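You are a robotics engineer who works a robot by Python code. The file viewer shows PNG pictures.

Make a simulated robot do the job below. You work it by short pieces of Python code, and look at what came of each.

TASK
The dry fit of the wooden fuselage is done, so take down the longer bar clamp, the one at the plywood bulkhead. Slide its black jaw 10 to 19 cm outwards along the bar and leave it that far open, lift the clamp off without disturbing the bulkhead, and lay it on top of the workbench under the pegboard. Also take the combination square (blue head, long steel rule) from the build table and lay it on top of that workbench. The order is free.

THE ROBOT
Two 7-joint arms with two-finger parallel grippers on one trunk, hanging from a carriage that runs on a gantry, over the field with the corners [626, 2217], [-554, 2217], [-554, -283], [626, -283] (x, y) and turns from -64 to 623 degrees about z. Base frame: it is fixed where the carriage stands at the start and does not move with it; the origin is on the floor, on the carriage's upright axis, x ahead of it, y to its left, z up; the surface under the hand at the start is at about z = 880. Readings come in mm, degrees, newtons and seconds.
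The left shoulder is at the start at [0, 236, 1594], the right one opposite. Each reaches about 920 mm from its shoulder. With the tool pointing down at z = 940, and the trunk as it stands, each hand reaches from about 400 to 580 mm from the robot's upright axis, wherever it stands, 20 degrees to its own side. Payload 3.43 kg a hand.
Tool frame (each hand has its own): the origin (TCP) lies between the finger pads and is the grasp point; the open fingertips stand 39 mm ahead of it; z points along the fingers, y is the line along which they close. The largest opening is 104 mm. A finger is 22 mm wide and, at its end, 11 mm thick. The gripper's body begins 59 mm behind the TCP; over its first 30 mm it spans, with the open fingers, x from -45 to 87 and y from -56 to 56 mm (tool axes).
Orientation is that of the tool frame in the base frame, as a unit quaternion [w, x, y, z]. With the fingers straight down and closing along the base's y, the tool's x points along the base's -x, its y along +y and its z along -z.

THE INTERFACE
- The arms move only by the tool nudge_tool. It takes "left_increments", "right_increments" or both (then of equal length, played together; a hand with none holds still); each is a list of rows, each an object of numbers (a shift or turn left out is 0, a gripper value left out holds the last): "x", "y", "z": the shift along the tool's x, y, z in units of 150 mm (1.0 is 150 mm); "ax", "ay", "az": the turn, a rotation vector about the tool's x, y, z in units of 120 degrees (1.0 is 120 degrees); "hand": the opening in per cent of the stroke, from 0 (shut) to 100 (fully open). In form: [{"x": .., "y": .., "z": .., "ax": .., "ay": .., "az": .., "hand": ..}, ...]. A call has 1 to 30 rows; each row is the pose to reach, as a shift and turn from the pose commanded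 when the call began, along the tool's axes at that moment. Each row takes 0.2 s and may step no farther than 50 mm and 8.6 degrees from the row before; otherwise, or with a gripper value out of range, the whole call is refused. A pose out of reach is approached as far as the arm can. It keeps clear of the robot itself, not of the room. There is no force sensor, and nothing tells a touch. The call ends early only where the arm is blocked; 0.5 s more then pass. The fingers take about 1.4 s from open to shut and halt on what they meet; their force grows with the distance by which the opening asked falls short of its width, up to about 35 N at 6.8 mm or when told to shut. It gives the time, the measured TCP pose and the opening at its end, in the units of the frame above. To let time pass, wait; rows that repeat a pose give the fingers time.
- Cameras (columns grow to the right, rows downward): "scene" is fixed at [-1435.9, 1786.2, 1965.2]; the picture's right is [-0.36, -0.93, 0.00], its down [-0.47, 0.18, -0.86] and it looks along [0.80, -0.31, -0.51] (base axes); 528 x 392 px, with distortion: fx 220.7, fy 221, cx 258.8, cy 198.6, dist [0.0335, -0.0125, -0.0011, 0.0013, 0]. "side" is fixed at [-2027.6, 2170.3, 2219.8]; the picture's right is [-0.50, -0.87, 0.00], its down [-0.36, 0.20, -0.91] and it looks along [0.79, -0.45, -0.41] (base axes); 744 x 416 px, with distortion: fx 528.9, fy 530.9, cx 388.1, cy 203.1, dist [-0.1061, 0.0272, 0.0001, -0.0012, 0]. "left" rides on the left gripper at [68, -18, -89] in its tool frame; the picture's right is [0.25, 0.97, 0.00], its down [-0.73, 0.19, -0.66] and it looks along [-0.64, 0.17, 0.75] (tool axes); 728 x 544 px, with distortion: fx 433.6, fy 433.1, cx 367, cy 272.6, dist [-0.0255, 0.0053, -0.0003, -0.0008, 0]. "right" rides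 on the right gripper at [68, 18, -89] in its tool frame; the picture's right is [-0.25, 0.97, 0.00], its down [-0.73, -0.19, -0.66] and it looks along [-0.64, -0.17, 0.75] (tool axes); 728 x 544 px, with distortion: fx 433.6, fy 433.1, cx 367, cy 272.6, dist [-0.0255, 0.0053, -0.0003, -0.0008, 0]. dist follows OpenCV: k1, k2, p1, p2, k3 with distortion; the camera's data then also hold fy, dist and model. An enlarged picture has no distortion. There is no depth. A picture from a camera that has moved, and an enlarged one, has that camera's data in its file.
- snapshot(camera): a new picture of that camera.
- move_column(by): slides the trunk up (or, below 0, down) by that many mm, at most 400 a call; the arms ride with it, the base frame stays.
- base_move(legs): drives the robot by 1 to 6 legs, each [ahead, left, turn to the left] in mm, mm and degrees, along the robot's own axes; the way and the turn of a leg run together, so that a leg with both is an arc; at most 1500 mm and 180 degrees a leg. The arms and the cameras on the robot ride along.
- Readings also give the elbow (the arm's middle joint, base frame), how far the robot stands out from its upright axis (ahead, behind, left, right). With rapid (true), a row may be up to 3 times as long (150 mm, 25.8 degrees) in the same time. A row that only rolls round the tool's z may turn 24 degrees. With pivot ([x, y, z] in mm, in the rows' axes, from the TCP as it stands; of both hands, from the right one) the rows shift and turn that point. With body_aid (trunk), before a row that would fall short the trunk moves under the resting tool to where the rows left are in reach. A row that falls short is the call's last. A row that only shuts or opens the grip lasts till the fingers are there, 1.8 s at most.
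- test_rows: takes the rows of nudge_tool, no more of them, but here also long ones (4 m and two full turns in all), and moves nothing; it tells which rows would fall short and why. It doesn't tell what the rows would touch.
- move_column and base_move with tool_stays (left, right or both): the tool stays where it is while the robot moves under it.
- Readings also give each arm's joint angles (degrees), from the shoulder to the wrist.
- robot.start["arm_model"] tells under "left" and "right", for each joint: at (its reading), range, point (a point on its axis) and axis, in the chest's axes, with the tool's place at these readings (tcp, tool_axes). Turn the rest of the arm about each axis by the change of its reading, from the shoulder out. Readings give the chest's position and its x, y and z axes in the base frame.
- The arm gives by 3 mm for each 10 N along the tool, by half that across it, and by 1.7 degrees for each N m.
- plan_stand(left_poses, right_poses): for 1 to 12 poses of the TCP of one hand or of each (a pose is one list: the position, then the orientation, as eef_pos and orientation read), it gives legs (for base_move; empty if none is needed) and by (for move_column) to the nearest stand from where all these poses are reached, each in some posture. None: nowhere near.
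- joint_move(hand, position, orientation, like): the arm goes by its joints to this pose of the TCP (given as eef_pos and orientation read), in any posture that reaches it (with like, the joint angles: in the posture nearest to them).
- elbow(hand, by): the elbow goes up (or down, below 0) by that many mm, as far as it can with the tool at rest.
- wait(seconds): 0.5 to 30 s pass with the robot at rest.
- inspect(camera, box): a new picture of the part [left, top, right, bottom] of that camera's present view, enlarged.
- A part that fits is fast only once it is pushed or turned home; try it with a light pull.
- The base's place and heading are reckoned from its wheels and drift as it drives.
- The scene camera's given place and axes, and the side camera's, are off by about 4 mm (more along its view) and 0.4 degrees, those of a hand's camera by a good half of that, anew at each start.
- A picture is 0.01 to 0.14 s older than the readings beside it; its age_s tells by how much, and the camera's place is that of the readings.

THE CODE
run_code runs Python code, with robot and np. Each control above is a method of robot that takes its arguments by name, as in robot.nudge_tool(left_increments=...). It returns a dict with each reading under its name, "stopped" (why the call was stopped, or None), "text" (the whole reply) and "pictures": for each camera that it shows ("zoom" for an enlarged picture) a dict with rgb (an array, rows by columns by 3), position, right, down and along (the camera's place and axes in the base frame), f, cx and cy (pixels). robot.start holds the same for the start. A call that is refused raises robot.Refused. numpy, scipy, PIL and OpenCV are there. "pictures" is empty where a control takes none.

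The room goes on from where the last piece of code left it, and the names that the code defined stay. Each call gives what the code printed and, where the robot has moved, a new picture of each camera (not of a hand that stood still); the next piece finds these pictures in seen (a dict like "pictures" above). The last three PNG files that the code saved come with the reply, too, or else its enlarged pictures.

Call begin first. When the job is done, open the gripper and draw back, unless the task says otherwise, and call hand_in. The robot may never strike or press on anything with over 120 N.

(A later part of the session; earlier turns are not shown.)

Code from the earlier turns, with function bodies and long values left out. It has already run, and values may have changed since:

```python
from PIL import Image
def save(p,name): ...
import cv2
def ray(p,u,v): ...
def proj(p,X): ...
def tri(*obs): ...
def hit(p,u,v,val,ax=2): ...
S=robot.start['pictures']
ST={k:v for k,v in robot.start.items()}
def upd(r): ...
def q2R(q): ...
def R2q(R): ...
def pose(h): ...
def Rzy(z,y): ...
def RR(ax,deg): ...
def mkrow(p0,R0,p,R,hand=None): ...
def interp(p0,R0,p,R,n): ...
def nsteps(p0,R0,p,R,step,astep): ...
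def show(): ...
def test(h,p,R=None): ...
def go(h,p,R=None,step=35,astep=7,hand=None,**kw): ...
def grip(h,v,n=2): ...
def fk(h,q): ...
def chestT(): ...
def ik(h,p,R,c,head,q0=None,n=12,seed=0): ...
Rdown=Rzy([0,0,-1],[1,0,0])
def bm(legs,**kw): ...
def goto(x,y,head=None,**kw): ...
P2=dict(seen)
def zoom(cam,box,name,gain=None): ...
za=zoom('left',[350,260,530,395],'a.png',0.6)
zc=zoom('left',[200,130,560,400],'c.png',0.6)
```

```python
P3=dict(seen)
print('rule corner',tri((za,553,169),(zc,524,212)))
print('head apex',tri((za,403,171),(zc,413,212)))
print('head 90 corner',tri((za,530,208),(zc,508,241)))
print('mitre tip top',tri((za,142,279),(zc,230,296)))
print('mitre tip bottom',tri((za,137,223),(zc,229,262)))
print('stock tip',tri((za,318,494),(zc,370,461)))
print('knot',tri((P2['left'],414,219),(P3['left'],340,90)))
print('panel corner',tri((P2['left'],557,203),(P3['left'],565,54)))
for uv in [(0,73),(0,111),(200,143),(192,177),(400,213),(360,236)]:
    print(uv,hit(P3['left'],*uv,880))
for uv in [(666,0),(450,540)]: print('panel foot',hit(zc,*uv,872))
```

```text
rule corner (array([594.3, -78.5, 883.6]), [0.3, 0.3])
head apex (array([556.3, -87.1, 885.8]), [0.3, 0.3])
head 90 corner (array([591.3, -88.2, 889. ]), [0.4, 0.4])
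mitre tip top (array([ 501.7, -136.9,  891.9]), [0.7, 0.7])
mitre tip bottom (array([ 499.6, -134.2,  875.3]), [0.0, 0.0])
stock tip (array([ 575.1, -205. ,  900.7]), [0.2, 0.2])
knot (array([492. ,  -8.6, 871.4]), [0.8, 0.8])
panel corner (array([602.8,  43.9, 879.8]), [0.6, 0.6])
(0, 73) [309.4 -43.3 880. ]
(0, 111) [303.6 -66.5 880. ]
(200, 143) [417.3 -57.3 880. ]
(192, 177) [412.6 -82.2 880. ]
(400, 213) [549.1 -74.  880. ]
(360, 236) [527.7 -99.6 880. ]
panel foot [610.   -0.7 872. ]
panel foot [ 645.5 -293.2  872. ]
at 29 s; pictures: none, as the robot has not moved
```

```python
def toolcam(h):
    p=dict(seen[h]) if h in seen else None
    return p
Rsq=Rzy([0,0,-1],[0.127,0.992,0])
test('left',[478,-77,912],Rsq)
go('left',[450,0,1040],Rdown)
goto(250,500)
go('left',[478,-77,990],Rsq); grip('left',46); show()
```

```text
left hand would fall short: row 1 (row 1: the arm is stretched; short by 139.0 mm and 73.0 degrees; the last pose is in reach with the trunk moved by -300.0 mm; with body_aid the robot looks for a place from which the rows are in reach)
[[139.75104256870688, 38.88117926400221, 0]] -> [252.4, 495.3, -98.7] None []
left [476.4 -76.5 989.9] z [0.0, -0.0, -1.0] y [0.13, 0.99, 0.0] w 47.8 q [7.6, 19.2, 19.6, 36.2, 26.1, -89.1, 109.7] elb [482.3, 278.3, 1336.1]
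right [ -73.5  -84.7 1703.8] z [0.0, 0.0, -1.0] y [0.99, -0.15, 0.0] w 103.9 q [0.0, 118.6, -3.5, 2.9, 105.9, 163.8, 105.9] elb [-24.9, 259.8, 1773.9]
base [244.3, 494.6, -98.5] chest [249.8, 496.7, 1592.9] out [680.0, 94.0, 366.0, 307.0] t 35.6 stopped None
at 36 s; pictures: scene, right, left, side
```

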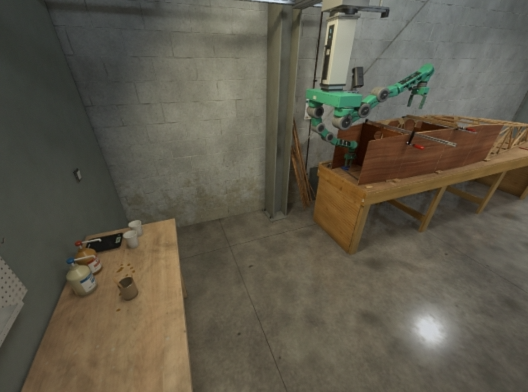

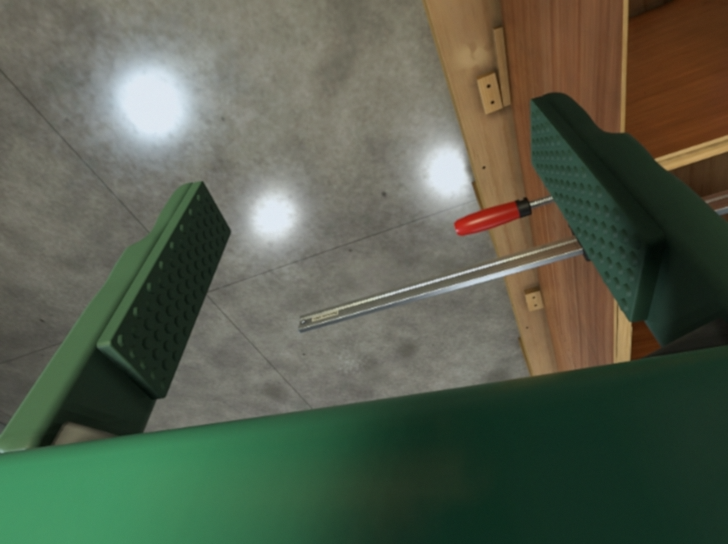

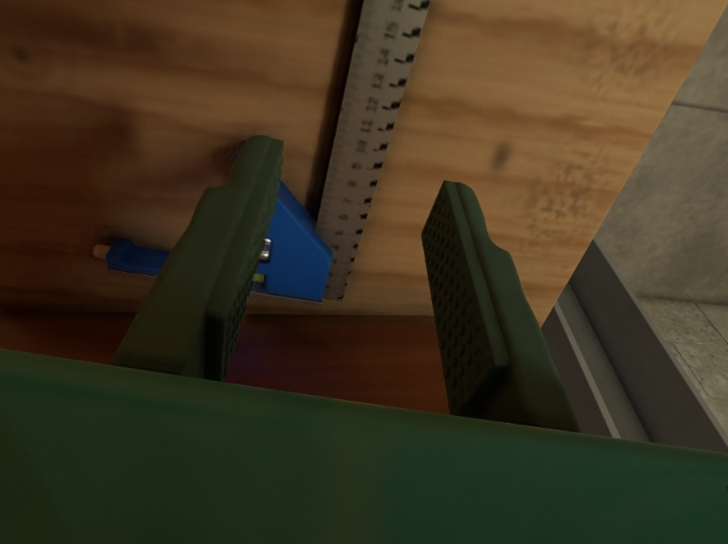

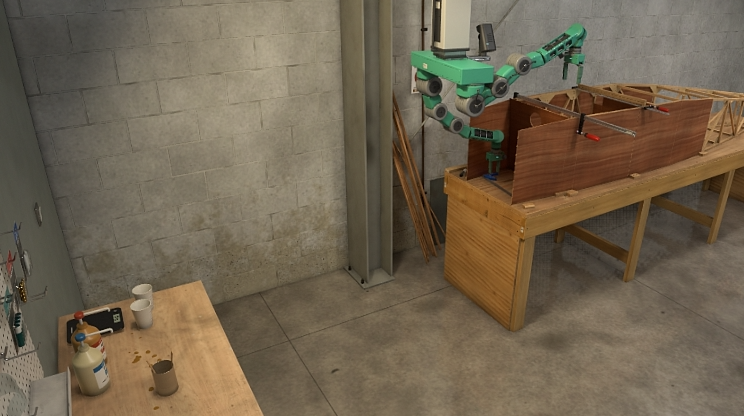

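```python
P4=dict(seen)
def tcam(h):
    s=1 if h=='left' else -1
    p0=S[h]; pp=np.array(robot.start[h+'_eef_pos']); R=q2R(robot.start[h+'_orientation'])
    return dict(position=np.array([68,-18*s,-89.]),right=R.T@p0['right'],down=R.T@p0['down'],along=R.T@p0['along'],f=p0['f'],fy=p0['fy'],cx=p0['cx'],cy=p0['cy'],dist=p0['dist'])
TC={h:tcam(h) for h in('left','right')}
print('open',hit(TC['left'],194,104,-52,1),hit(TC['left'],194,166,-52,1),hit(TC['left'],520,185,52,1),hit(TC['left'],492,233,52,1))
print('48',hit(TC['left'],283,141,-23.9,1),hit(TC['left'],445,181,23.9,1),hit(TC['left'],422,233,23.9,1))
print('knot',tri((P4['left'],501,156),(P3['left'],340,90)))
print('rule corner',tri((P4['left'],343,299),(zc,524,212)))
print('apex',tri((P4['left'],332,257),(zc,413,212)))
for uv in [(363,0),(431,0),(333,150),(387,150),(318,222),(367,215)]:
    print(uv,hit(P4['left'],*uv,880))
zd=zoom('left',[220,60,480,320],'a.png',0.7)
test('left',[478,-77,912],Rsq)
```

```text
open [ 16.7 -52.   26.9] [ -2.  -52.   27.1] [ 9.2 52.  43.2] [-12.7  52.   44.3]
48 [ 34.  -23.9 -18.4] [ 7.6 23.9 35.8] [-14.5  23.9  36.9]
knot (array([493.2,  -6.2, 878.8]), [1.0, 1.0])
rule corner (array([592.6, -75.4, 889. ]), [0.6, 0.6])
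apex (array([556.1, -83.8, 892.6]), [1.8, 1.8])
(363, 0) [436.5 -82.5 880. ]
(431, 0) [433.  -55.9 880. ]
(333, 150) [501.2 -89.4 880. ]
(387, 150) [497.8 -63.3 880. ]
(318, 222) [544.6 -94.3 880. ]
(367, 215) [536.6 -68.1 880. ]
left hand would fall short: row 1 (row 1: the arm is stretched; short by 8.0 mm and 0.0 degrees; the last pose is in reach with the trunk moved by -100.0 mm; with body_aid the robot looks for a place from which the rows are in reach)
at 36 s; pictures: scene, side, a.png
```

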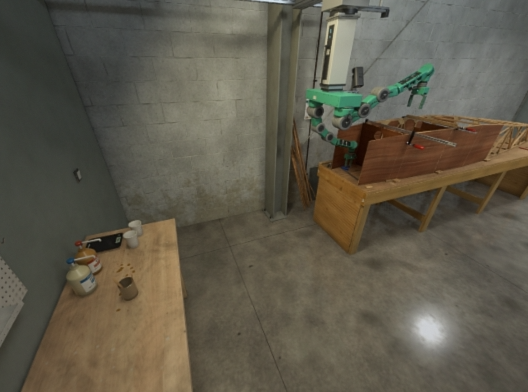

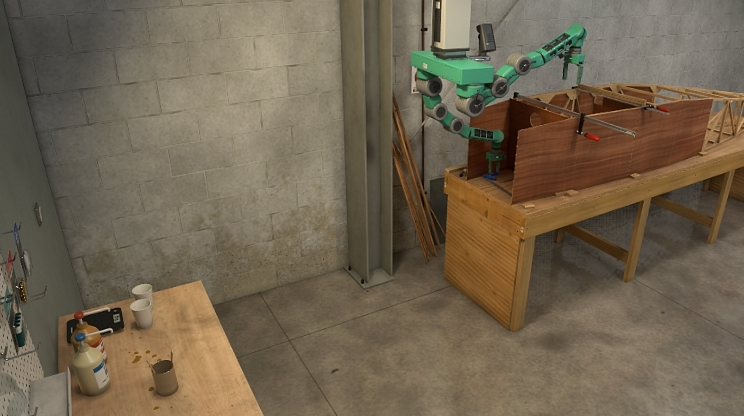

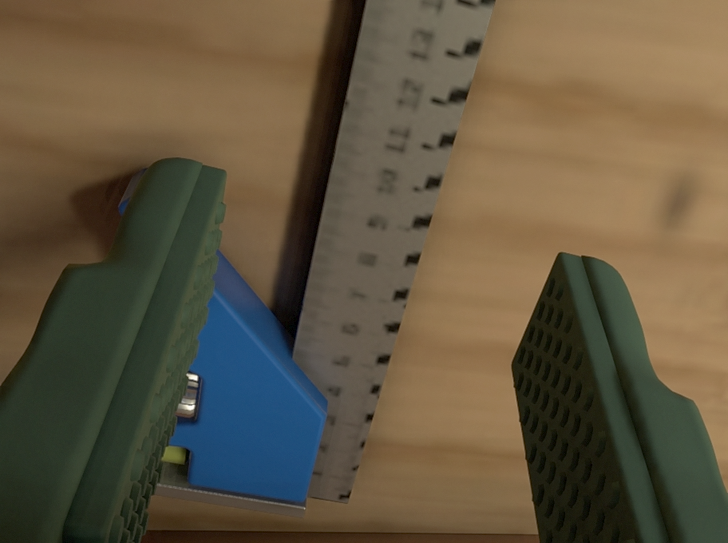

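```python
r=upd(robot.move_column(by=-60,tool_stays='left')); show()
def snap(cam): return robot.snapshot(camera=cam)['pictures'][cam]
go('left',[470,-105,970],Rsq); A=snap('left')
go('left',[474,-45,970],Rsq); B=snap('left')
save(A,'a.png');save(B,'b.png')
def gray(p): 
    g=cv2.cvtColor(np.asarray(p['rgb']).astype(np.uint8),cv2.COLOR_RGB2GRAY); return cv2.createCLAHE(3.0,(8,8)).apply(g)
def match3d(A,B,maxres=1.2):
    s=cv2.SIFT_create(contrastThreshold=0.015); ka,da=s.detectAndCompute(gray(A),None); kb,db=s.detectAndCompute(gray(B),None)
    out=[]
    for m,n in cv2.BFMatcher().knnMatch(da,db,k=2):
        if m.distance<0.75*n.distance:
            a=ka[m.queryIdx].pt;b=kb[m.trainIdx].pt
            if np.hypot(a[0]-b[0],a[1]-b[1])<6: continue
            X,e=tri((A,*a),(B,*b))
            if e[0]<maxres: out.append([*X,*a,e[0]])
    return np.array(out)
M=match3d(A,B); print(M[np.argsort(M[:,1])])
```

```text
left [475.4 -76.4 989.1] z [0.0, -0.0, -1.0] y [0.13, 0.99, -0.0] w 47.8 q [7.6, 12.8, 25.5, 46.9, 31.8, -102.5, 115.4] elb [480.7, 295.3, 1275.7]
right [ -73.6  -83.8 1643. ] z [0.0, 0.0, -1.0] y [0.99, -0.15, 0.0] w 103.9 q [0.0, 116.1, 0.8, 1.1, 105.7, 164.1, 105.7] elb [-24.8, 261.1, 1713.3]
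base [244.3, 494.6, -98.5] chest [249.8, 496.6, 1536.0] out [680.0, 94.0, 368.0, 307.0] t 37.0 stopped None
[[ 510.2 -122.9  897.4  310.9  217.7    0.7]
 [ 510.2 -122.9  897.4  310.9  217.7    0.7]
 [ 363.5 -101.1 1094.6  236.1  286.7    0.1]
 [ 474.1  -84.7  889.8  408.8  146.     0.4]
 [ 448.4  -82.9  889.2  426.2   83.     0.3]
 [ 462.9  -79.1  889.3  427.9  121.1    0.5]
 [ 461.6  -76.7  889.2  434.6  118.7    0.5]
 [ 474.9  -76.3  889.6  428.1  150.2    0.5]
 [ 548.4  -75.9  891.9  398.6  281.7    0.8]
 [ 453.2  -75.   888.8  443.4   97.9    0.5]
 [ 472.8  -74.8  889.9  432.8  146.1    0.5]
 [ 459.2  -74.8  890.   440.7  114.4    0.5]
 [ 466.7  -73.8  889.1  438.5  131.9    0.4]
 [ 463.5  -73.7  889.2  440.5  124.4    0.4]
 [ 468.2  -73.6  889.6  438.2  135.9    0.4]
 [ 468.2  -73.6  889.6  438.2  135.9    0.4]
 [ 475.1  -73.3  889.6  435.1  151.4    0.5]
 [ 453.3  -73.2  889.2  448.    99.4    0.4]
 [ 445.8  -72.6  888.6  454.2   79.1    0.4]
 [ 449.9  -72.5  889.   452.    90.6    0.4]
 [ 456.6  -72.4  889.2  447.9  108.1    0.4]
 [ 451.7  -72.2  888.9  451.3   95.3    0.4]
 [ 442.   -71.   888.9  461.1   69.4    0.4]
 [ 475.3  -70.9  889.1  440.5  151.6    0.7]
 [ 463.8  -70.2  889.3  448.8  126.5    0.4]
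 [ 442.8  -70.2  888.5  462.4   71.8    0.4]
 [ 473.7  -69.1  889.6  445.6  149.5    0.5]
 [ 479.9  -65.6  888.6  449.8  162.8    0.5]
 [ 445.8  -65.4  888.9  473.    82.     0.4]
 [ 474.5  -65.   889.9  454.9  152.7    0.5]
 [ 472.3  -64.6  889.   456.8  147.2    0.5]
 [ 469.8  -64.4  888.4  458.6  141.3    0.4]
 [ 574.8  -62.7  891.   413.1  316.7    0.9]
 [ 471.8  -62.1  889.2  463.   147.2    0.4]
 [ 443.2  -61.3  888.5  485.1   76.1    0.4]
 [ 486.4  -21.8  882.3  537.   181.2    0.5]
 [ 448.9    0.6  880.8  621.9  105.7    0.6]
 [ 446.6    6.1  880.4  636.4  102.     0.5]
 [ 478.     6.9  881.5  603.3  171.5    0.6]
 [ 480.3    7.9  884.2  605.5  178.7    0.7]
 [ 469.5   10.9  877.9  617.2  152.1    0.4]
 [ 485.2   11.6  873.5  598.4  178.4    0.4]
 [ 446.8   13.4  878.5  650.3  103.4    0.4]
 [ 459.5   15.1  880.9  640.7  135.     0.5]
 [ 453.1   16.9  879.3  651.1  119.5    0.6]
 [ 429.4   17.9  877.9  683.8   60.8    0.4]
 [ 466.1   18.6  877.   636.   146.3    0.5]
 [ 447.2   20.1  880.2  666.8  107.7    0.6]
 [ 432.3   20.2  878.2  685.1   69.6    0.3]
 [ 432.3   20.2  878.2  685.1   69.6    0.3]
 [ 443.6   20.5  878.3  670.1   98.1    0.4]
 [ 479.5   20.7  879.4  627.6  176.     0.5]
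 [ 450.8   20.8  878.9  661.8  115.5    0.5]
 [ 483.1   21.9  879.2  625.9  182.7    0.5]
 [ 468.1   22.2  879.1  643.4  153.5    0.5]
 [ 432.4   22.7  878.1  690.6   70.9    0.3]
 [ 485.3   23.6  879.   626.5  186.9    0.5]
 [ 456.8   23.8  878.8  660.3  129.8    0.5]
 [ 502.    23.8  878.9  609.9  215.9    0.6]
 [ 451.6   24.2  878.3  667.3  118.1    0.4]
 [ 451.6   24.2  878.3  667.3  118.1    0.4]
 [ 500.3   25.2  879.7  614.9  214.1    0.7]
 [ 455.5   26.2  878.4  666.6  127.3    0.5]
 [ 444.    26.4  878.4  682.4  101.1    0.4]
 [ 430.9   26.4  878.1  701.4   68.1    0.4]
 [ 452.    26.5  878.4  671.7  119.6    0.5]
 [ 434.7   27.   877.6  696.3   77.9    0.4]
 [ 515.3   27.3  879.8  604.3  239.     0.6]
 [ 515.3   27.3  879.8  604.3  239.     0.6]
 [ 440.3   28.3  878.2  691.7   92.5    0.4]
 [ 495.5   29.3  878.8  626.4  206.2    0.6]
 [ 507.5   29.3  879.1  614.9  226.4    0.6]
 [ 430.2   29.5  878.3  709.6   67.9    0.3]
 [ 444.2   30.2  878.   689.9  102.5    0.4]
 [ 513.    30.4  879.8  612.   235.9    0.7]
 [ 496.3   31.4  879.   629.9  208.1    0.7]
 [ 500.9   31.5  879.5  625.6  216.6    0.6]
 [ 518.2   31.6  879.4  608.8  243.8    0.6]
 [ 458.9   31.7  878.7  673.9  136.6    0.5]
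 [ 476.6   32.3  878.9  653.4  172.6    0.6]
 [ 434.8   32.3  877.9  708.5   80.1    0.4]
 [ 450.6   32.7  877.9  686.3  118.1    0.5]
 [ 520.2   32.9  879.8  609.7  247.4    0.7]
 [ 431.4   33.2  877.9  715.6   71.7    0.4]
 [ 431.4   33.2  877.9  715.6   71.7    0.4]
 [ 443.3   33.2  878.4  698.5  101.6    0.5]
 [ 492.3   33.3  875.4  634.4  197.8    0.7]
 [ 453.2   33.3  879.2  685.6  125.3    0.5]
 [ 494.4   34.3  878.7  637.1  205.4    0.6]
 [ 516.1   34.5  879.4  616.   241.1    0.6]
 [ 504.1   34.5  879.   627.6  221.9    0.6]
 [ 523.8   34.6  879.8  609.3  253.     0.7]
 [ 521.4   34.7  880.1  611.9  249.8    0.7]
 [ 487.8   34.7  878.3  644.6  193.6    0.6]
 [ 438.1   35.1  879.6  712.    91.     0.4]
 [ 446.    35.8  878.   699.5  108.7    0.4]
 [ 491.1   36.2  879.3  644.7  201.     0.5]
 [ 481.1   36.8  879.5  657.5  182.9    0.6]
 [ 525.3   37.4  879.9  612.9  255.6    0.7]
 [ 448.5   37.4  877.7  699.   114.5    0.5]
 [ 513.7   37.5  879.4  623.8  238.     0.7]
 [ 469.3   37.6  881.3  675.9  162.2    0.7]
 [ 489.3   37.8  878.4  648.9  197.1    0.5]
 [ 443.2   38.7  878.3  710.7  102.8    0.6]
 [ 454.7   39.2  879.2  696.1  130.2    0.5]
 [ 440.4   39.8  877.7  715.7   96.9    0.2]
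 [ 497.9   40.2  879.9  645.4  214.1    0.6]
 [ 497.9   40.2  879.9  645.4  214.1    0.6]
 [ 486.1   40.3  879.6  658.8  192.6    0.9]
 [ 490.6   40.3  878.9  652.7  200.5    0.6]
 [ 490.6   40.3  878.9  652.7  200.5    0.6]
 [ 502.1   40.4  879.5  640.8  220.6    0.6]
 [ 446.8   40.5  878.2  708.9  112.     0.5]
 [ 487.3   40.9  878.5  656.9  195.     0.3]
 [ 524.    41.9  879.8  622.   254.6    0.8]
 [ 479.5   42.8  878.7  670.3  180.9    0.6]
 [ 461.    42.9  877.7  692.9  143.7    0.4]
 [ 485.2   43.   878.4  663.3  191.2    0.4]
 [ 491.    43.3  878.8  657.7  201.7    0.6]
 [ 513.8   43.4  879.2  634.   239.2    0.7]
 [ 487.2   44.2  879.6  664.8  196.3    0.5]
 [ 505.6   44.3  879.1  644.   226.6    0.6]
 [ 498.3   44.7  878.9  652.5  214.5    0.6]
 [ 477.8   44.8  878.4  675.8  178.2    0.5]
 [ 518.6   46.   879.5  634.   247.1    0.8]
 [ 503.5   46.3  879.3  649.9  223.8    0.6]
 [ 500.5   46.4  878.4  652.5  218.     0.7]
 [ 479.2   46.9  878.7  678.5  181.3    0.6]
 [ 495.1   46.9  878.7  659.8  209.4    0.7]
 [ 507.7   47.4  878.7  646.9  230.1    0.6]
 [ 460.9   47.6  878.1  703.   145.1    0.5]
 [ 513.3   48.4  879.   643.   239.1    0.8]
 [ 535.3   49.2  880.1  624.   271.9    0.8]
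 [ 518.5   50.   879.1  640.6  247.5    0.6]
 [ 470.5   51.7  876.9  696.8  164.7    0.4]
 [ 500.5   52.5  878.6  663.8  219.5    0.7]
 [ 492.9   52.9  876.6  671.1  205.3    0.4]
 [ 477.8   57.1  874.   694.3  176.6    0.6]
 [1139.6  957.5    5.6  670.5  262.     0.2]]
at 39 s; pictures: scene, right, left, side, a.png, b.png
```

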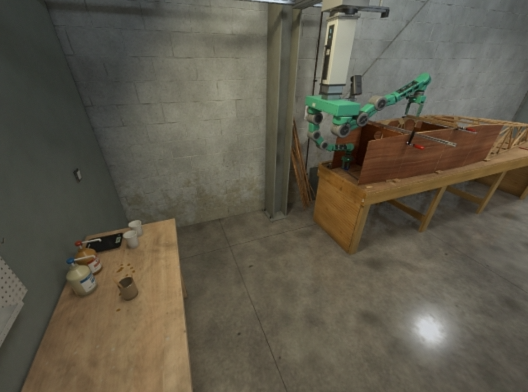

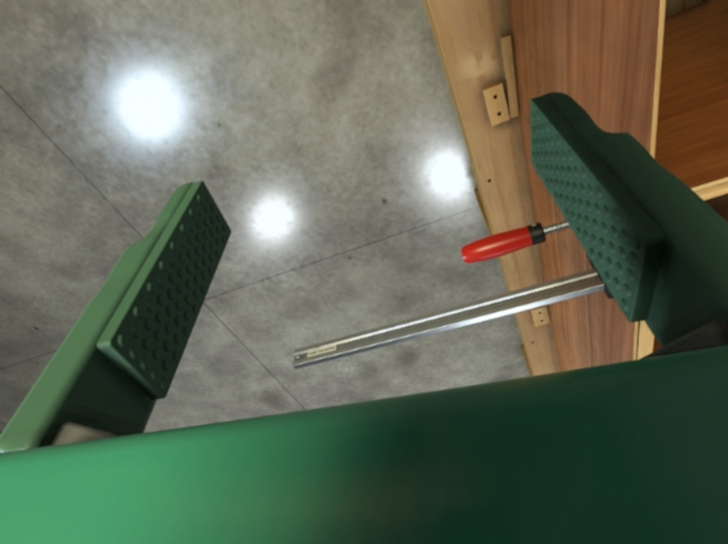

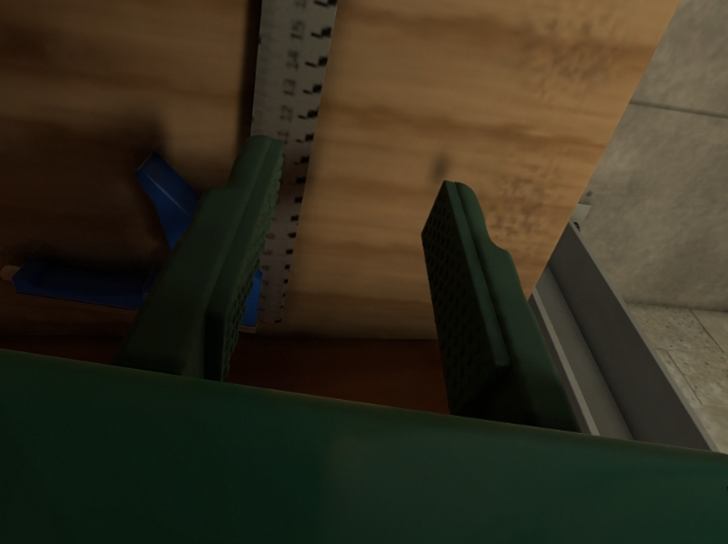

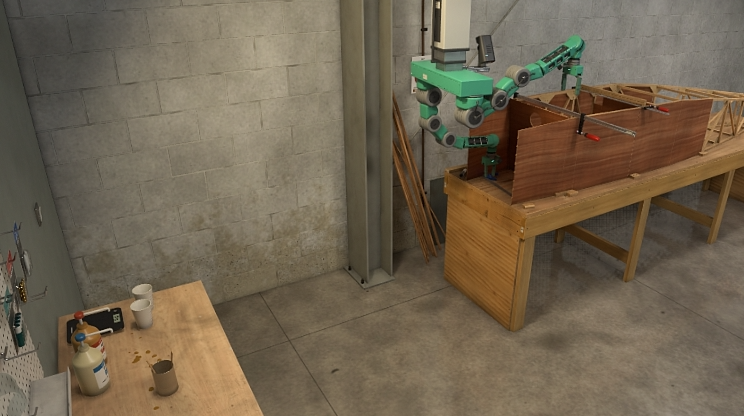

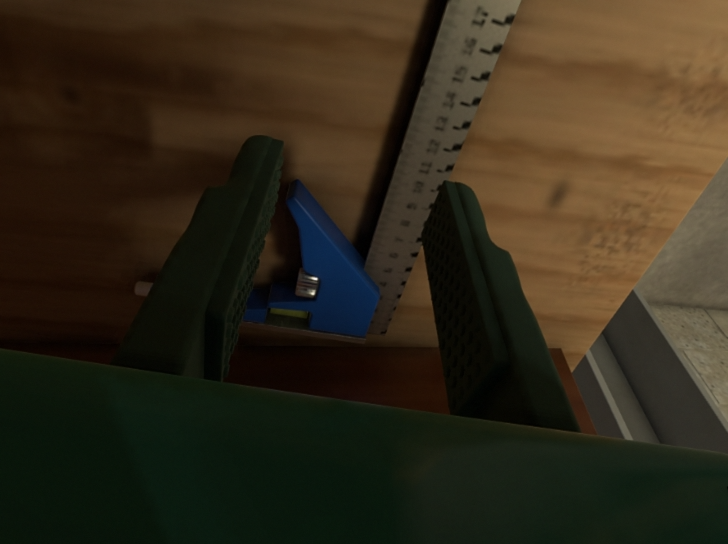

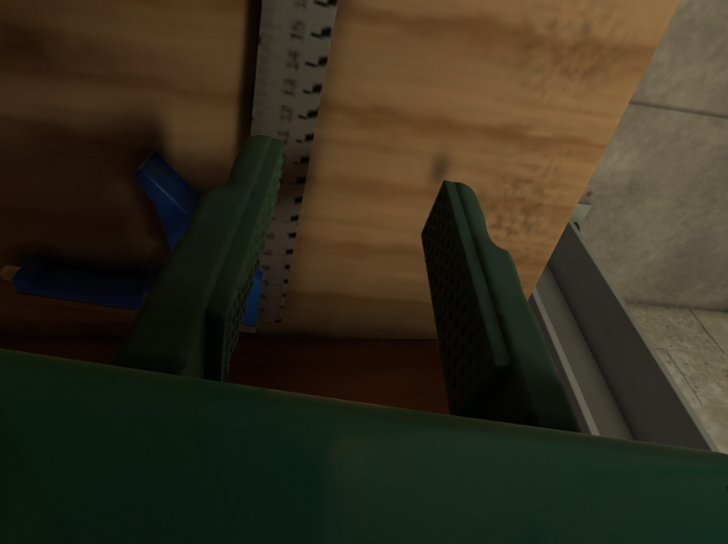

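```python
go('left',[478,-74,965],Rsq,hand=41); go('left',[478,-74,935],Rsq,step=15); go('left',[478,-74,921.5],Rsq,step=7); show()
zd=zoom('left',[220,60,520,285],'a.png',0.6)
```

```text
left [478.4 -75.1 921.9] z [-0.0, -0.01, -1.0] y [0.13, 0.99, -0.01] w 42.2 q [8.0, 20.7, 16.3, 36.6, 25.3, -86.7, 108.4] elb [482.7, 274.7, 1277.6]
right [ -73.6  -84.1 1643. ] z [0.0, 0.0, -1.0] y [0.99, -0.15, 0.0] w 103.9 q [0.0, 116.0, 1.0, 1.1, 105.7, 164.0, 105.7] elb [-24.8, 261.1, 1713.3]
base [244.3, 494.6, -98.5] chest [249.7, 496.5, 1536.5] out [680.0, 94.0, 368.0, 307.0] t 42.5 stopped None
at 43 s; pictures: scene, left, side, a.png
```

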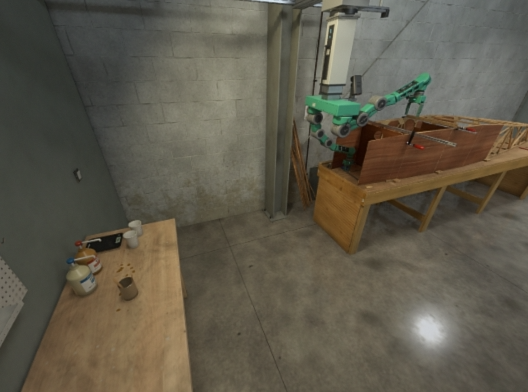

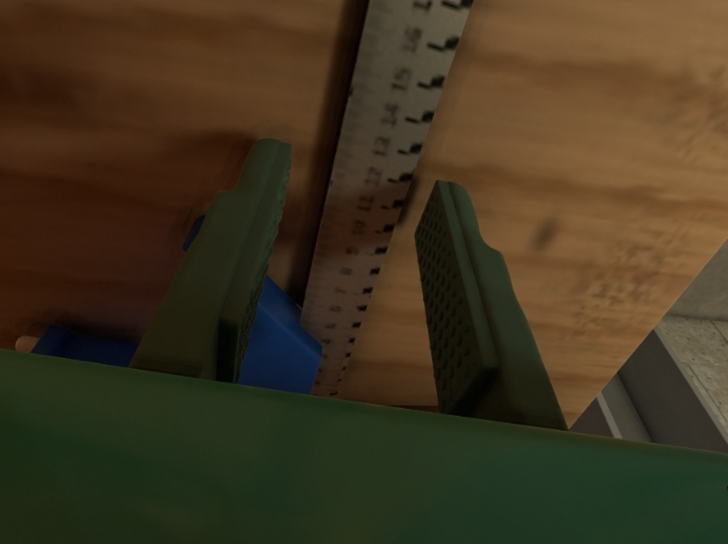

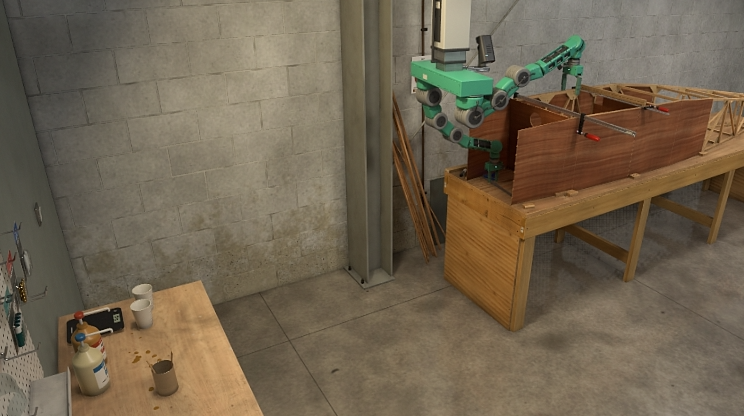

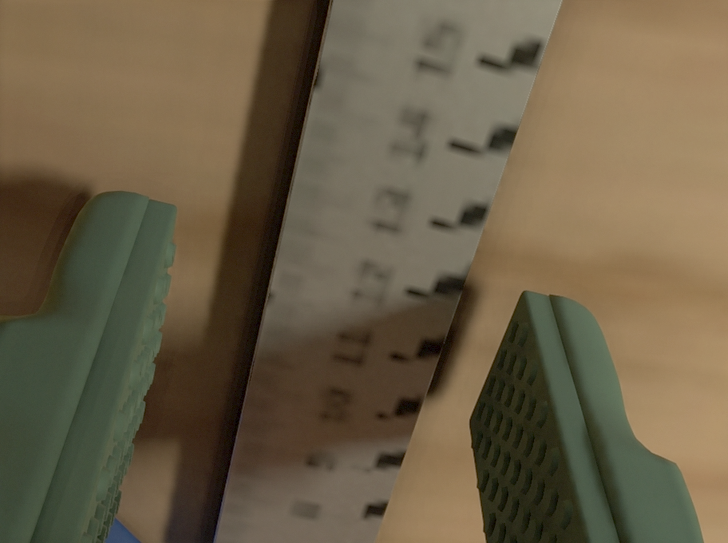

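```python
go('left',[478.3,-74.5,920.8],Rsq); grip('left',28); grip('left',0,3); show()
G0=snap('left'); save(G0,'a.png')
p,R=pose('left'); go('left',p+[-3,0,25],Rsq,step=6); show()
```

```text
left [478.7 -76.  920.4] z [0.01, 0.01, -1.0] y [0.12, 0.99, 0.01] w 0.0 q [7.7, 22.0, 15.7, 35.2, 25.1, -87.1, 109.4] elb [482.1, 272.3, 1280.8]
right [ -73.6  -84.1 1643. ] z [0.0, 0.0, -1.0] y [0.99, -0.15, 0.0] w 103.9 q [0.0, 115.9, 1.0, 1.1, 105.6, 164.0, 105.7] elb [-24.8, 261.1, 1713.3]
base [244.3, 494.6, -98.5] chest [249.7, 496.5, 1536.5] out [680.0, 94.0, 367.0, 307.0] t 45.8 stopped None
left [474.9 -74.7 945.9] z [-0.01, 0.0, -1.0] y [0.13, 0.99, 0.0] w 0.0 q [7.7, 17.1, 20.8, 39.8, 28.1, -92.8, 111.0] elb [481.0, 285.8, 1275.5]
right [ -73.7  -84.1 1643.1] z [0.0, 0.0, -1.0] y [0.99, -0.15, 0.0] w 103.9 q [0.0, 115.9, 1.0, 1.1, 105.6, 164.1, 105.7] elb [-24.8, 261.1, 1713.3]
base [244.3, 494.6, -98.5] chest [249.7, 496.5, 1536.5] out [680.0, 94.0, 367.0, 307.0] t 47.2 stopped None
at 47 s; pictures: scene, left, side, a.png
```

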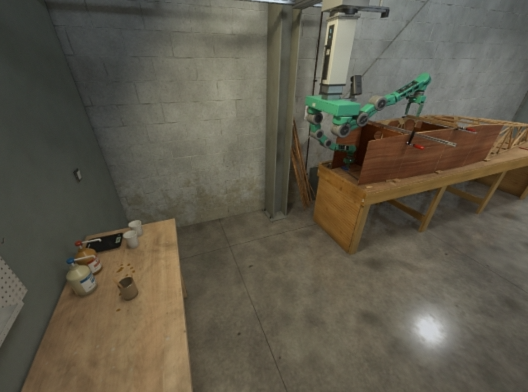

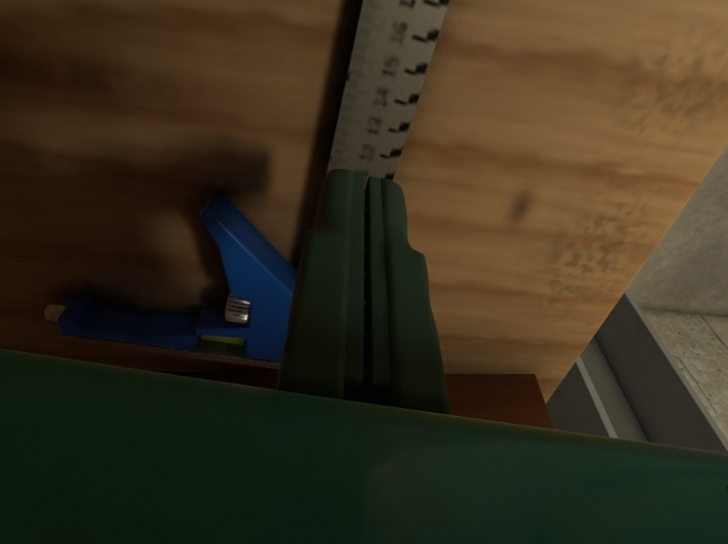

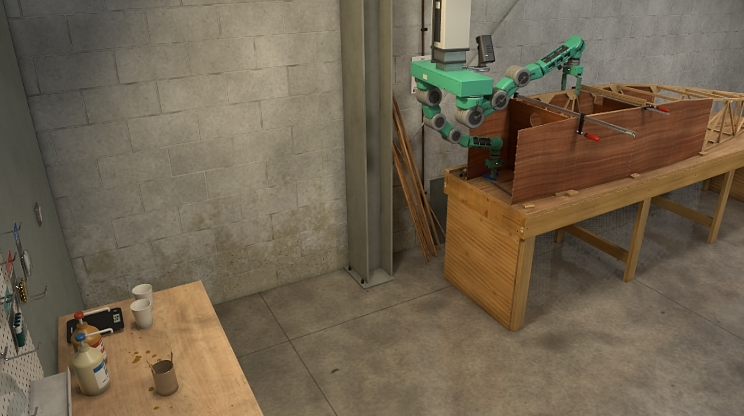

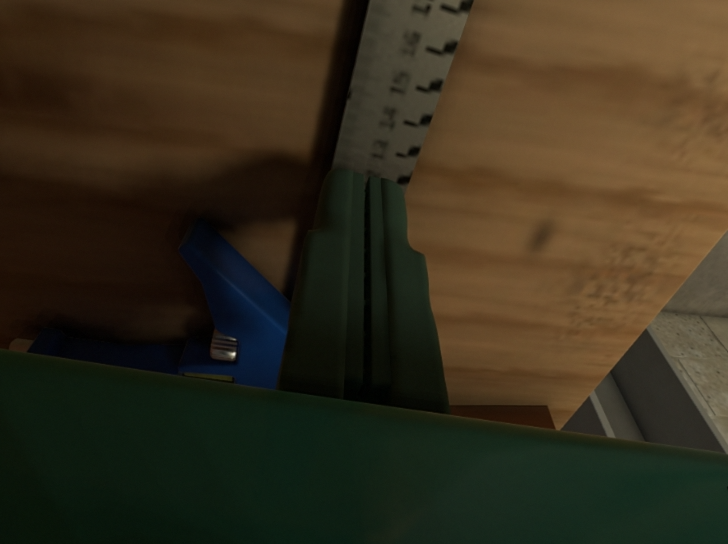

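```python
ze=zoom('left',[300,130,440,235],'a.png',0.6)
print('closed',hit(TC['left'],366,174,11,0),hit(TC['left'],335,169,11,0),hit(TC['left'],395,181,11,0))
print('open',hit(TC['left'],194,104,11,0),hit(TC['left'],194,166,-11,0),hit(TC['left'],520,185,11,0),hit(TC['left'],492,233,-11,0))
print('48',hit(TC['left'],283,141,11,0),hit(TC['left'],445,181,11,0),hit(TC['left'],422,233,-11,0))
C=snap('left')
for a,b in[(G0,C),(G0,A),(G0,B),(C,A),(C,B)]:
    M=match3d(a,b); 
    m=M[(np.abs(M[:,1]+72)<14)&(M[:,0]<500)&(M[:,2]<920)]; t=M[(M[:,1]>-10)&(M[:,1]<55)&(M[:,2]>850)&(M[:,2]<900)]
    print(len(m),np.median(m[:,:3],0) if len(m) else None,len(t),np.median(t[:,:3],0) if len(t) else None)
```

```text
closed [11.  -3.3 21.4] [ 11.  -12.2  20.1] [11.   5.2 21.3]
open [ 11.  -55.8  39.8] [-11.  -56.3  42. ] [11.  49.8 39. ] [-11.   50.6  41.5]
48 [ 11.  -27.9  29.5] [11.  21.5 28.7] [-11.   22.1  31.5]
65 [448. -71. 886.] 142 [505.7  29.2 878.6]
50 [444.6 -70.2 890.6] 139 [497.3  25.1 884. ]
27 [450.5 -72.1 890.4] 80 [489.5  32.3 878.1]
63 [448.2 -71.7 890.2] 105 [489.1  18.9 895.1]
49 [453.8 -72.3 889.7] 110 [479.3  35.6 877.1]
at 47 s; pictures: a.png
```

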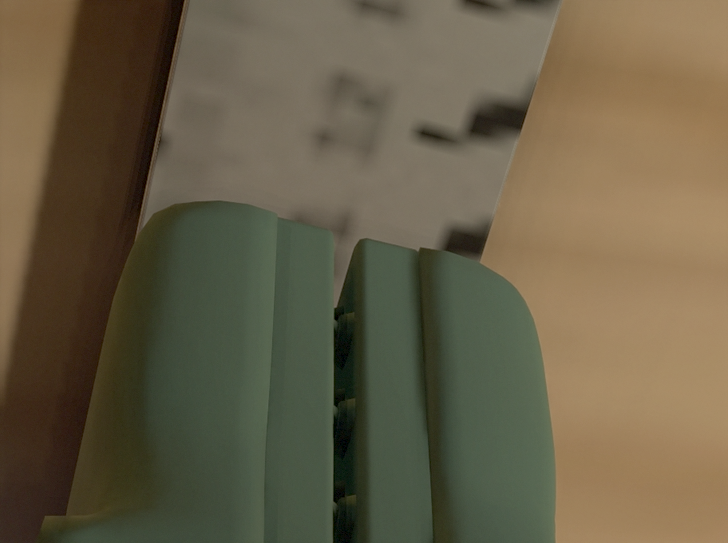

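```python
def tip(w): return 19.8+0.185*w
print('right open',hit(TC['right'],202,182,11,0),hit(TC['right'],231,232,-11,0),hit(TC['right'],531,99,11,0),hit(TC['right'],532,163,-11,0))
CO={'left':np.array([0,3.1,-1.]),'right':np.array([0,0,0.])}
def fix(p,h):
    p=dict(p); t=TC[h]
    Rw=np.column_stack([p['right'],p['down'],p['along']])@np.linalg.inv(np.column_stack([t['right'],t['down'],t['along']]))
    p['position']=np.array(p['position'])+Rw@CO[h]; return p
def snap(cam): 
    p=robot.snapshot(camera=cam)['pictures'][cam]; return fix(p,cam) if cam in CO else p
_zoom=zoom
def zoom(cam,box,name,gain=None):
    z=_zoom(cam,box,name,gain); return fix(z,cam) if cam in CO else z
Cf=fix(C,'left')
print([hit(Cf,*uv,889) for uv in [(362,0),(450,0),(329,170),(395,175)]])
grip('left',36)
go('left',[478.5,-71.5,915],Rsq,step=10); go('left',[478.5,-71.5,907.5],Rsq,step=4); show()
zd=zoom('left',[220,60,520,285],'a.png',0.6)
```

```text
right open [ 11.  -55.3  42.5] [-11.  -55.3  42.9] [11.  54.3 43.9] [-11.   54.4  44.1]
[array([428.8, -79.2, 889. ]), array([425.4, -54. , 889. ]), array([483.9, -84.6, 889. ]), array([482.8, -60.2, 889. ])]
left [478.  -69.8 909.2] z [0.0, -0.0, -1.0] y [0.13, 0.99, -0.0] w 36.7 q [7.8, 21.6, 15.1, 34.8, 24.3, -84.6, 107.8] elb [480.5, 275.8, 1278.3]
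right [ -73.6  -84.  1643. ] z [0.0, 0.0, -1.0] y [0.99, -0.15, 0.0] w 103.9 q [0.0, 115.9, 1.0, 1.1, 105.6, 164.1, 105.7] elb [-19.8, 260.9, 1713.4]
base [244.3, 494.6, -98.5] chest [249.7, 496.6, 1536.5] out [680.0, 94.0, 366.0, 307.0] t 50.6 stopped None
at 51 s; pictures: scene, left, side, a.png
```

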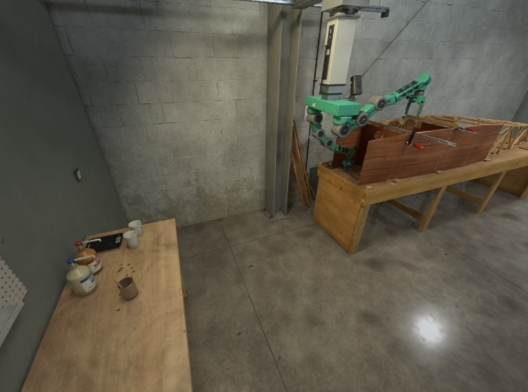

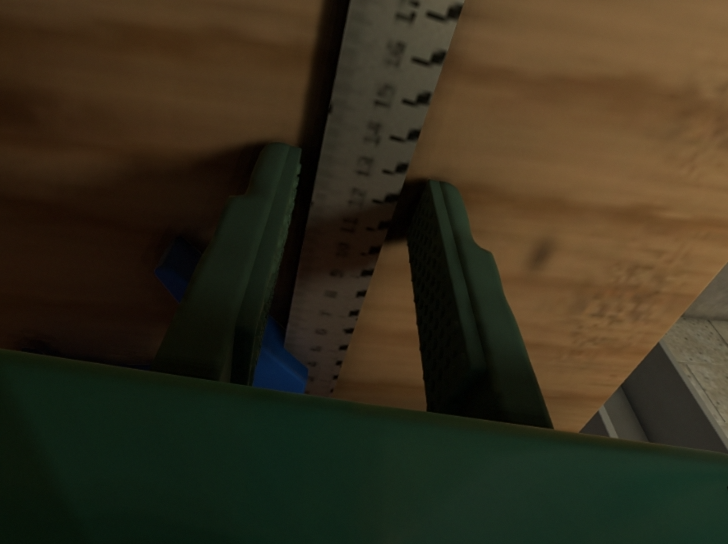

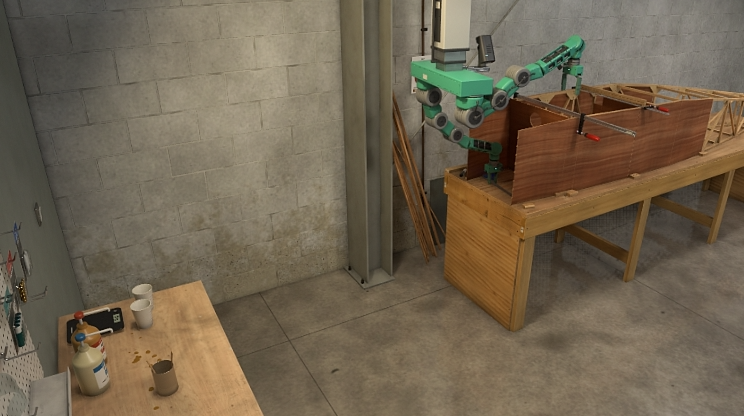

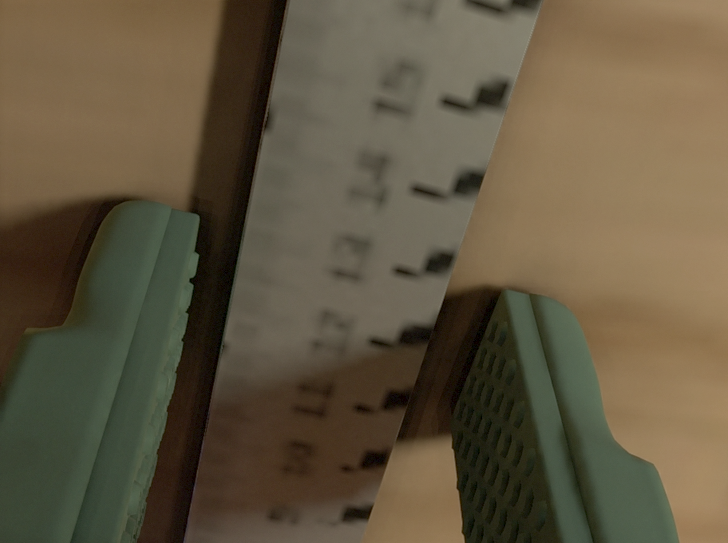

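```python
grip('left',28); p,R=pose('left'); go('left',p+[0,-1,-2],R); show(); grip('left',0,3); show()
G0=snap('left'); save(G0,'a.png')
p,R=pose('left'); go('left',p+[-3,0,25],R,step=5); show()
```

```text
left [478.  -70.7 905.2] z [-0.0, -0.0, -1.0] y [0.13, 0.99, -0.0] w 29.0 q [7.7, 22.3, 14.5, 34.1, 24.0, -83.8, 107.6] elb [480.3, 271.3, 1279.2]
right [ -73.6  -84.  1643. ] z [0.0, 0.0, -1.0] y [0.99, -0.15, 0.0] w 103.9 q [0.0, 115.9, 1.0, 1.1, 105.6, 164.1, 105.7] elb [-19.8, 260.9, 1713.4]
base [244.3, 494.6, -98.5] chest [249.7, 496.6, 1536.5] out [680.0, 94.0, 365.0, 307.0] t 52.2 stopped None
left [478.3 -71.6 906.7] z [0.0, -0.0, -1.0] y [0.13, 0.99, -0.0] w 24.5 q [7.7, 22.9, 12.7, 35.9, 24.3, -84.5, 107.9] elb [481.6, 273.7, 1279.0]
right [ -73.6  -84.1 1643. ] z [0.0, 0.0, -1.0] y [0.99, -0.15, 0.0] w 103.9 q [0.0, 116.7, -0.4, 2.0, 105.1, 164.7, 105.1] elb [-19.8, 260.9, 1713.4]
base [244.3, 494.6, -98.5] chest [249.8, 497.6, 1534.7] out [680.0, 94.0, 365.0, 307.0] t 53.5 stopped None
left [474.5 -70.  931.4] z [0.0, -0.0, -1.0] y [0.13, 0.99, 0.0] w 24.5 q [7.3, 18.0, 17.8, 40.6, 26.9, -91.0, 110.8] elb [482.4, 287.8, 1270.4]
right [ -73.7  -83.9 1642.9] z [0.0, 0.0, -1.0] y [0.99, -0.15, 0.0] w 103.9 q [0.0, 116.7, -0.4, 2.0, 105.1, 164.7, 105.1] elb [-19.8, 260.9, 1713.4]
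base [244.3, 494.6, -98.5] chest [249.8, 497.9, 1534.6] out [679.0, 94.0, 363.0, 307.0] t 55.2 stopped None
at 55 s; pictures: scene, left, side, a.png
```

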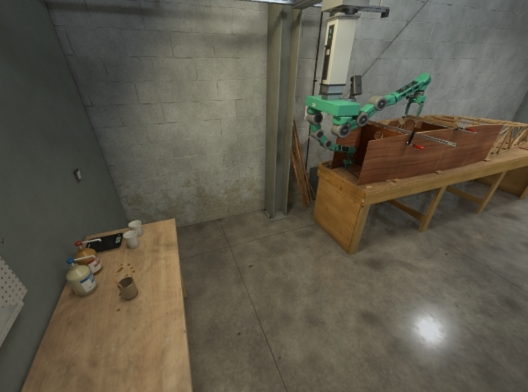

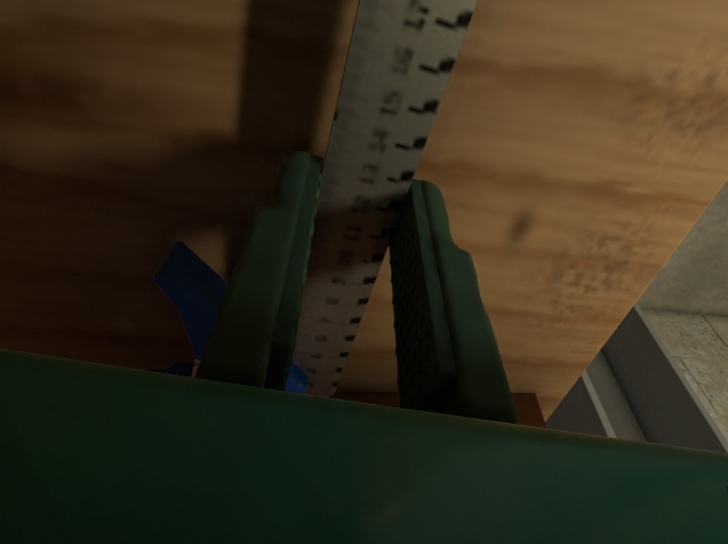

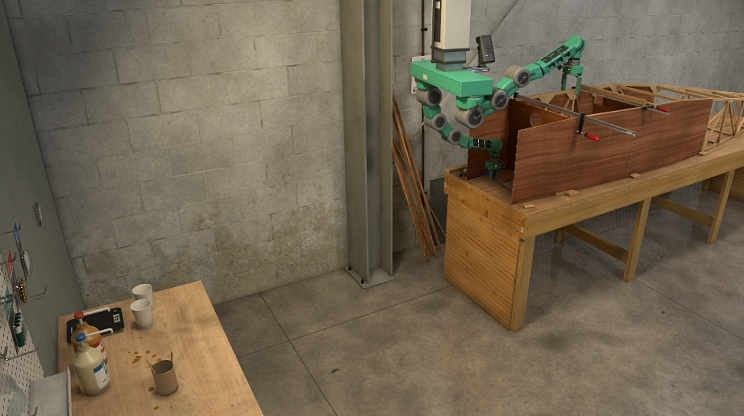

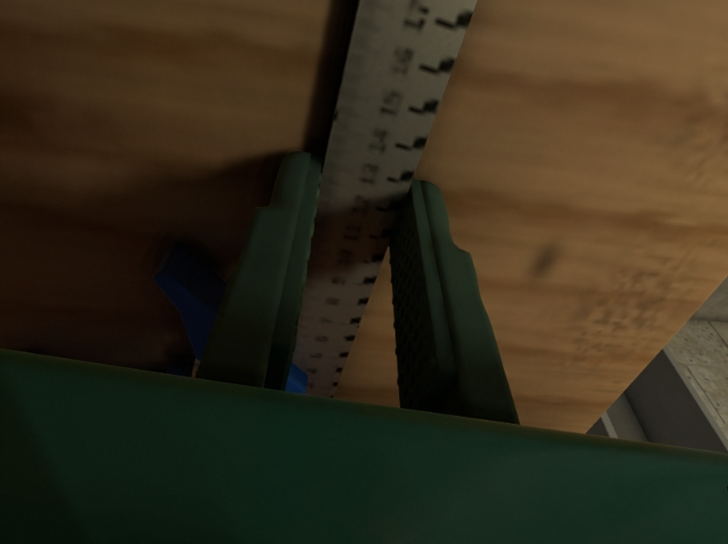

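```python
go('left',[466,-70,1000],Rsq,step=12)
Rsq2=RR('z',-25)@Rsq
go('left',[450,-60,1040],Rsq2,step=12,astep=3); show()
go('left',[450,60,1060],Rsq2,step=15); show()
```

```text
left [ 450.2  -60.5 1040.1] z [0.0, 0.0, -1.0] y [0.54, 0.84, 0.0] w 24.5 q [4.8, 5.4, 33.2, 54.8, 37.7, -114.2, 98.7] elb [476.1, 317.2, 1272.0]
right [ -73.7  -84.  1643. ] z [0.0, 0.0, -1.0] y [0.99, -0.15, 0.0] w 103.9 q [0.0, 116.7, -0.4, 2.0, 105.1, 164.7, 105.1] elb [-19.8, 260.9, 1713.4]
base [244.3, 494.6, -98.5] chest [249.7, 497.7, 1534.6] out [680.0, 94.0, 342.0, 307.0] t 58.9 stopped None
left [ 450.1   58.9 1062.4] z [0.0, 0.0, -1.0] y [0.54, 0.84, 0.0] w 24.5 q [3.7, -24.4, 45.6, 78.5, 43.1, -123.8, 105.2] elb [482.3, 435.6, 1248.9]
right [ -73.7  -84.  1643.1] z [0.0, 0.0, -1.0] y [0.99, -0.15, 0.0] w 103.9 q [0.0, 116.7, -0.4, 2.0, 105.1, 164.7, 105.1] elb [-19.8, 260.9, 1713.4]
base [244.3, 494.6, -98.5] chest [249.8, 497.6, 1534.7] out [680.0, 139.0, 326.0, 307.0] t 61.2 stopped None
at 61 s; pictures: scene, left, side
```

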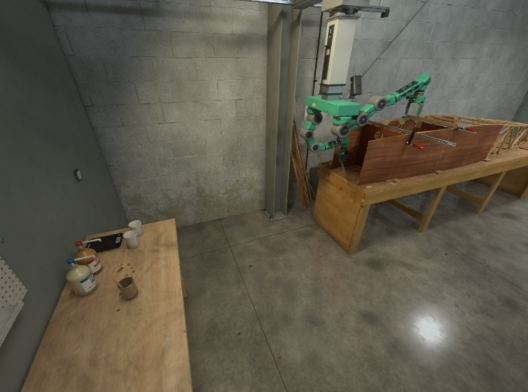

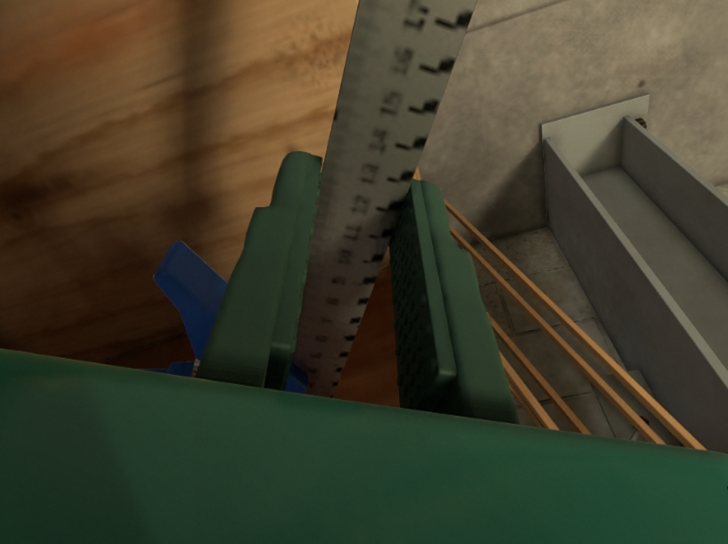

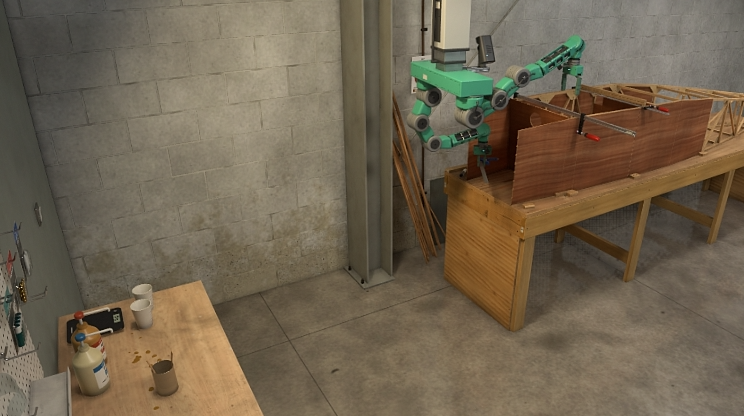

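```python
goto(0,1050); bm([[0,0,-171.5]]); goto(-500,1350); show()
```

```text
[[-513.1895713722447, -323.7099223607021, 0]] -> [10.5, 1046.1, -97.5] None []
[[0, 0, -171.5]] -> [11.8, 1046.8, 91.4] None []
[[315.6138804801826, 504.2393860541252, 0]] -> [-501.3, 1350.4, 92.9] None []
left [-784.3 1737.9 1061.3] z [0.0, 0.0, -1.0] y [-0.37, -0.93, -0.0] w 24.5 q [4.0, -24.5, 45.6, 78.5, 43.2, -123.7, 105.0] elb [-741.6, 1360.3, 1250.6]
right [-295.3 1979.6 1643.7] z [0.0, -0.0, -1.0] y [-1.0, -0.05, 0.0] w 103.9 q [0.0, 116.7, -0.4, 1.9, 105.1, 164.7, 105.1] elb [-279.8, 1628.2, 1713.3]
base [-501.3, 1350.4, 92.9] chest [-503.5, 1345.8, 1535.4] out [679.0, 139.0, 327.0, 307.0] t 75.4 stopped None
at 75 s; pictures: scene, right, left, side
```

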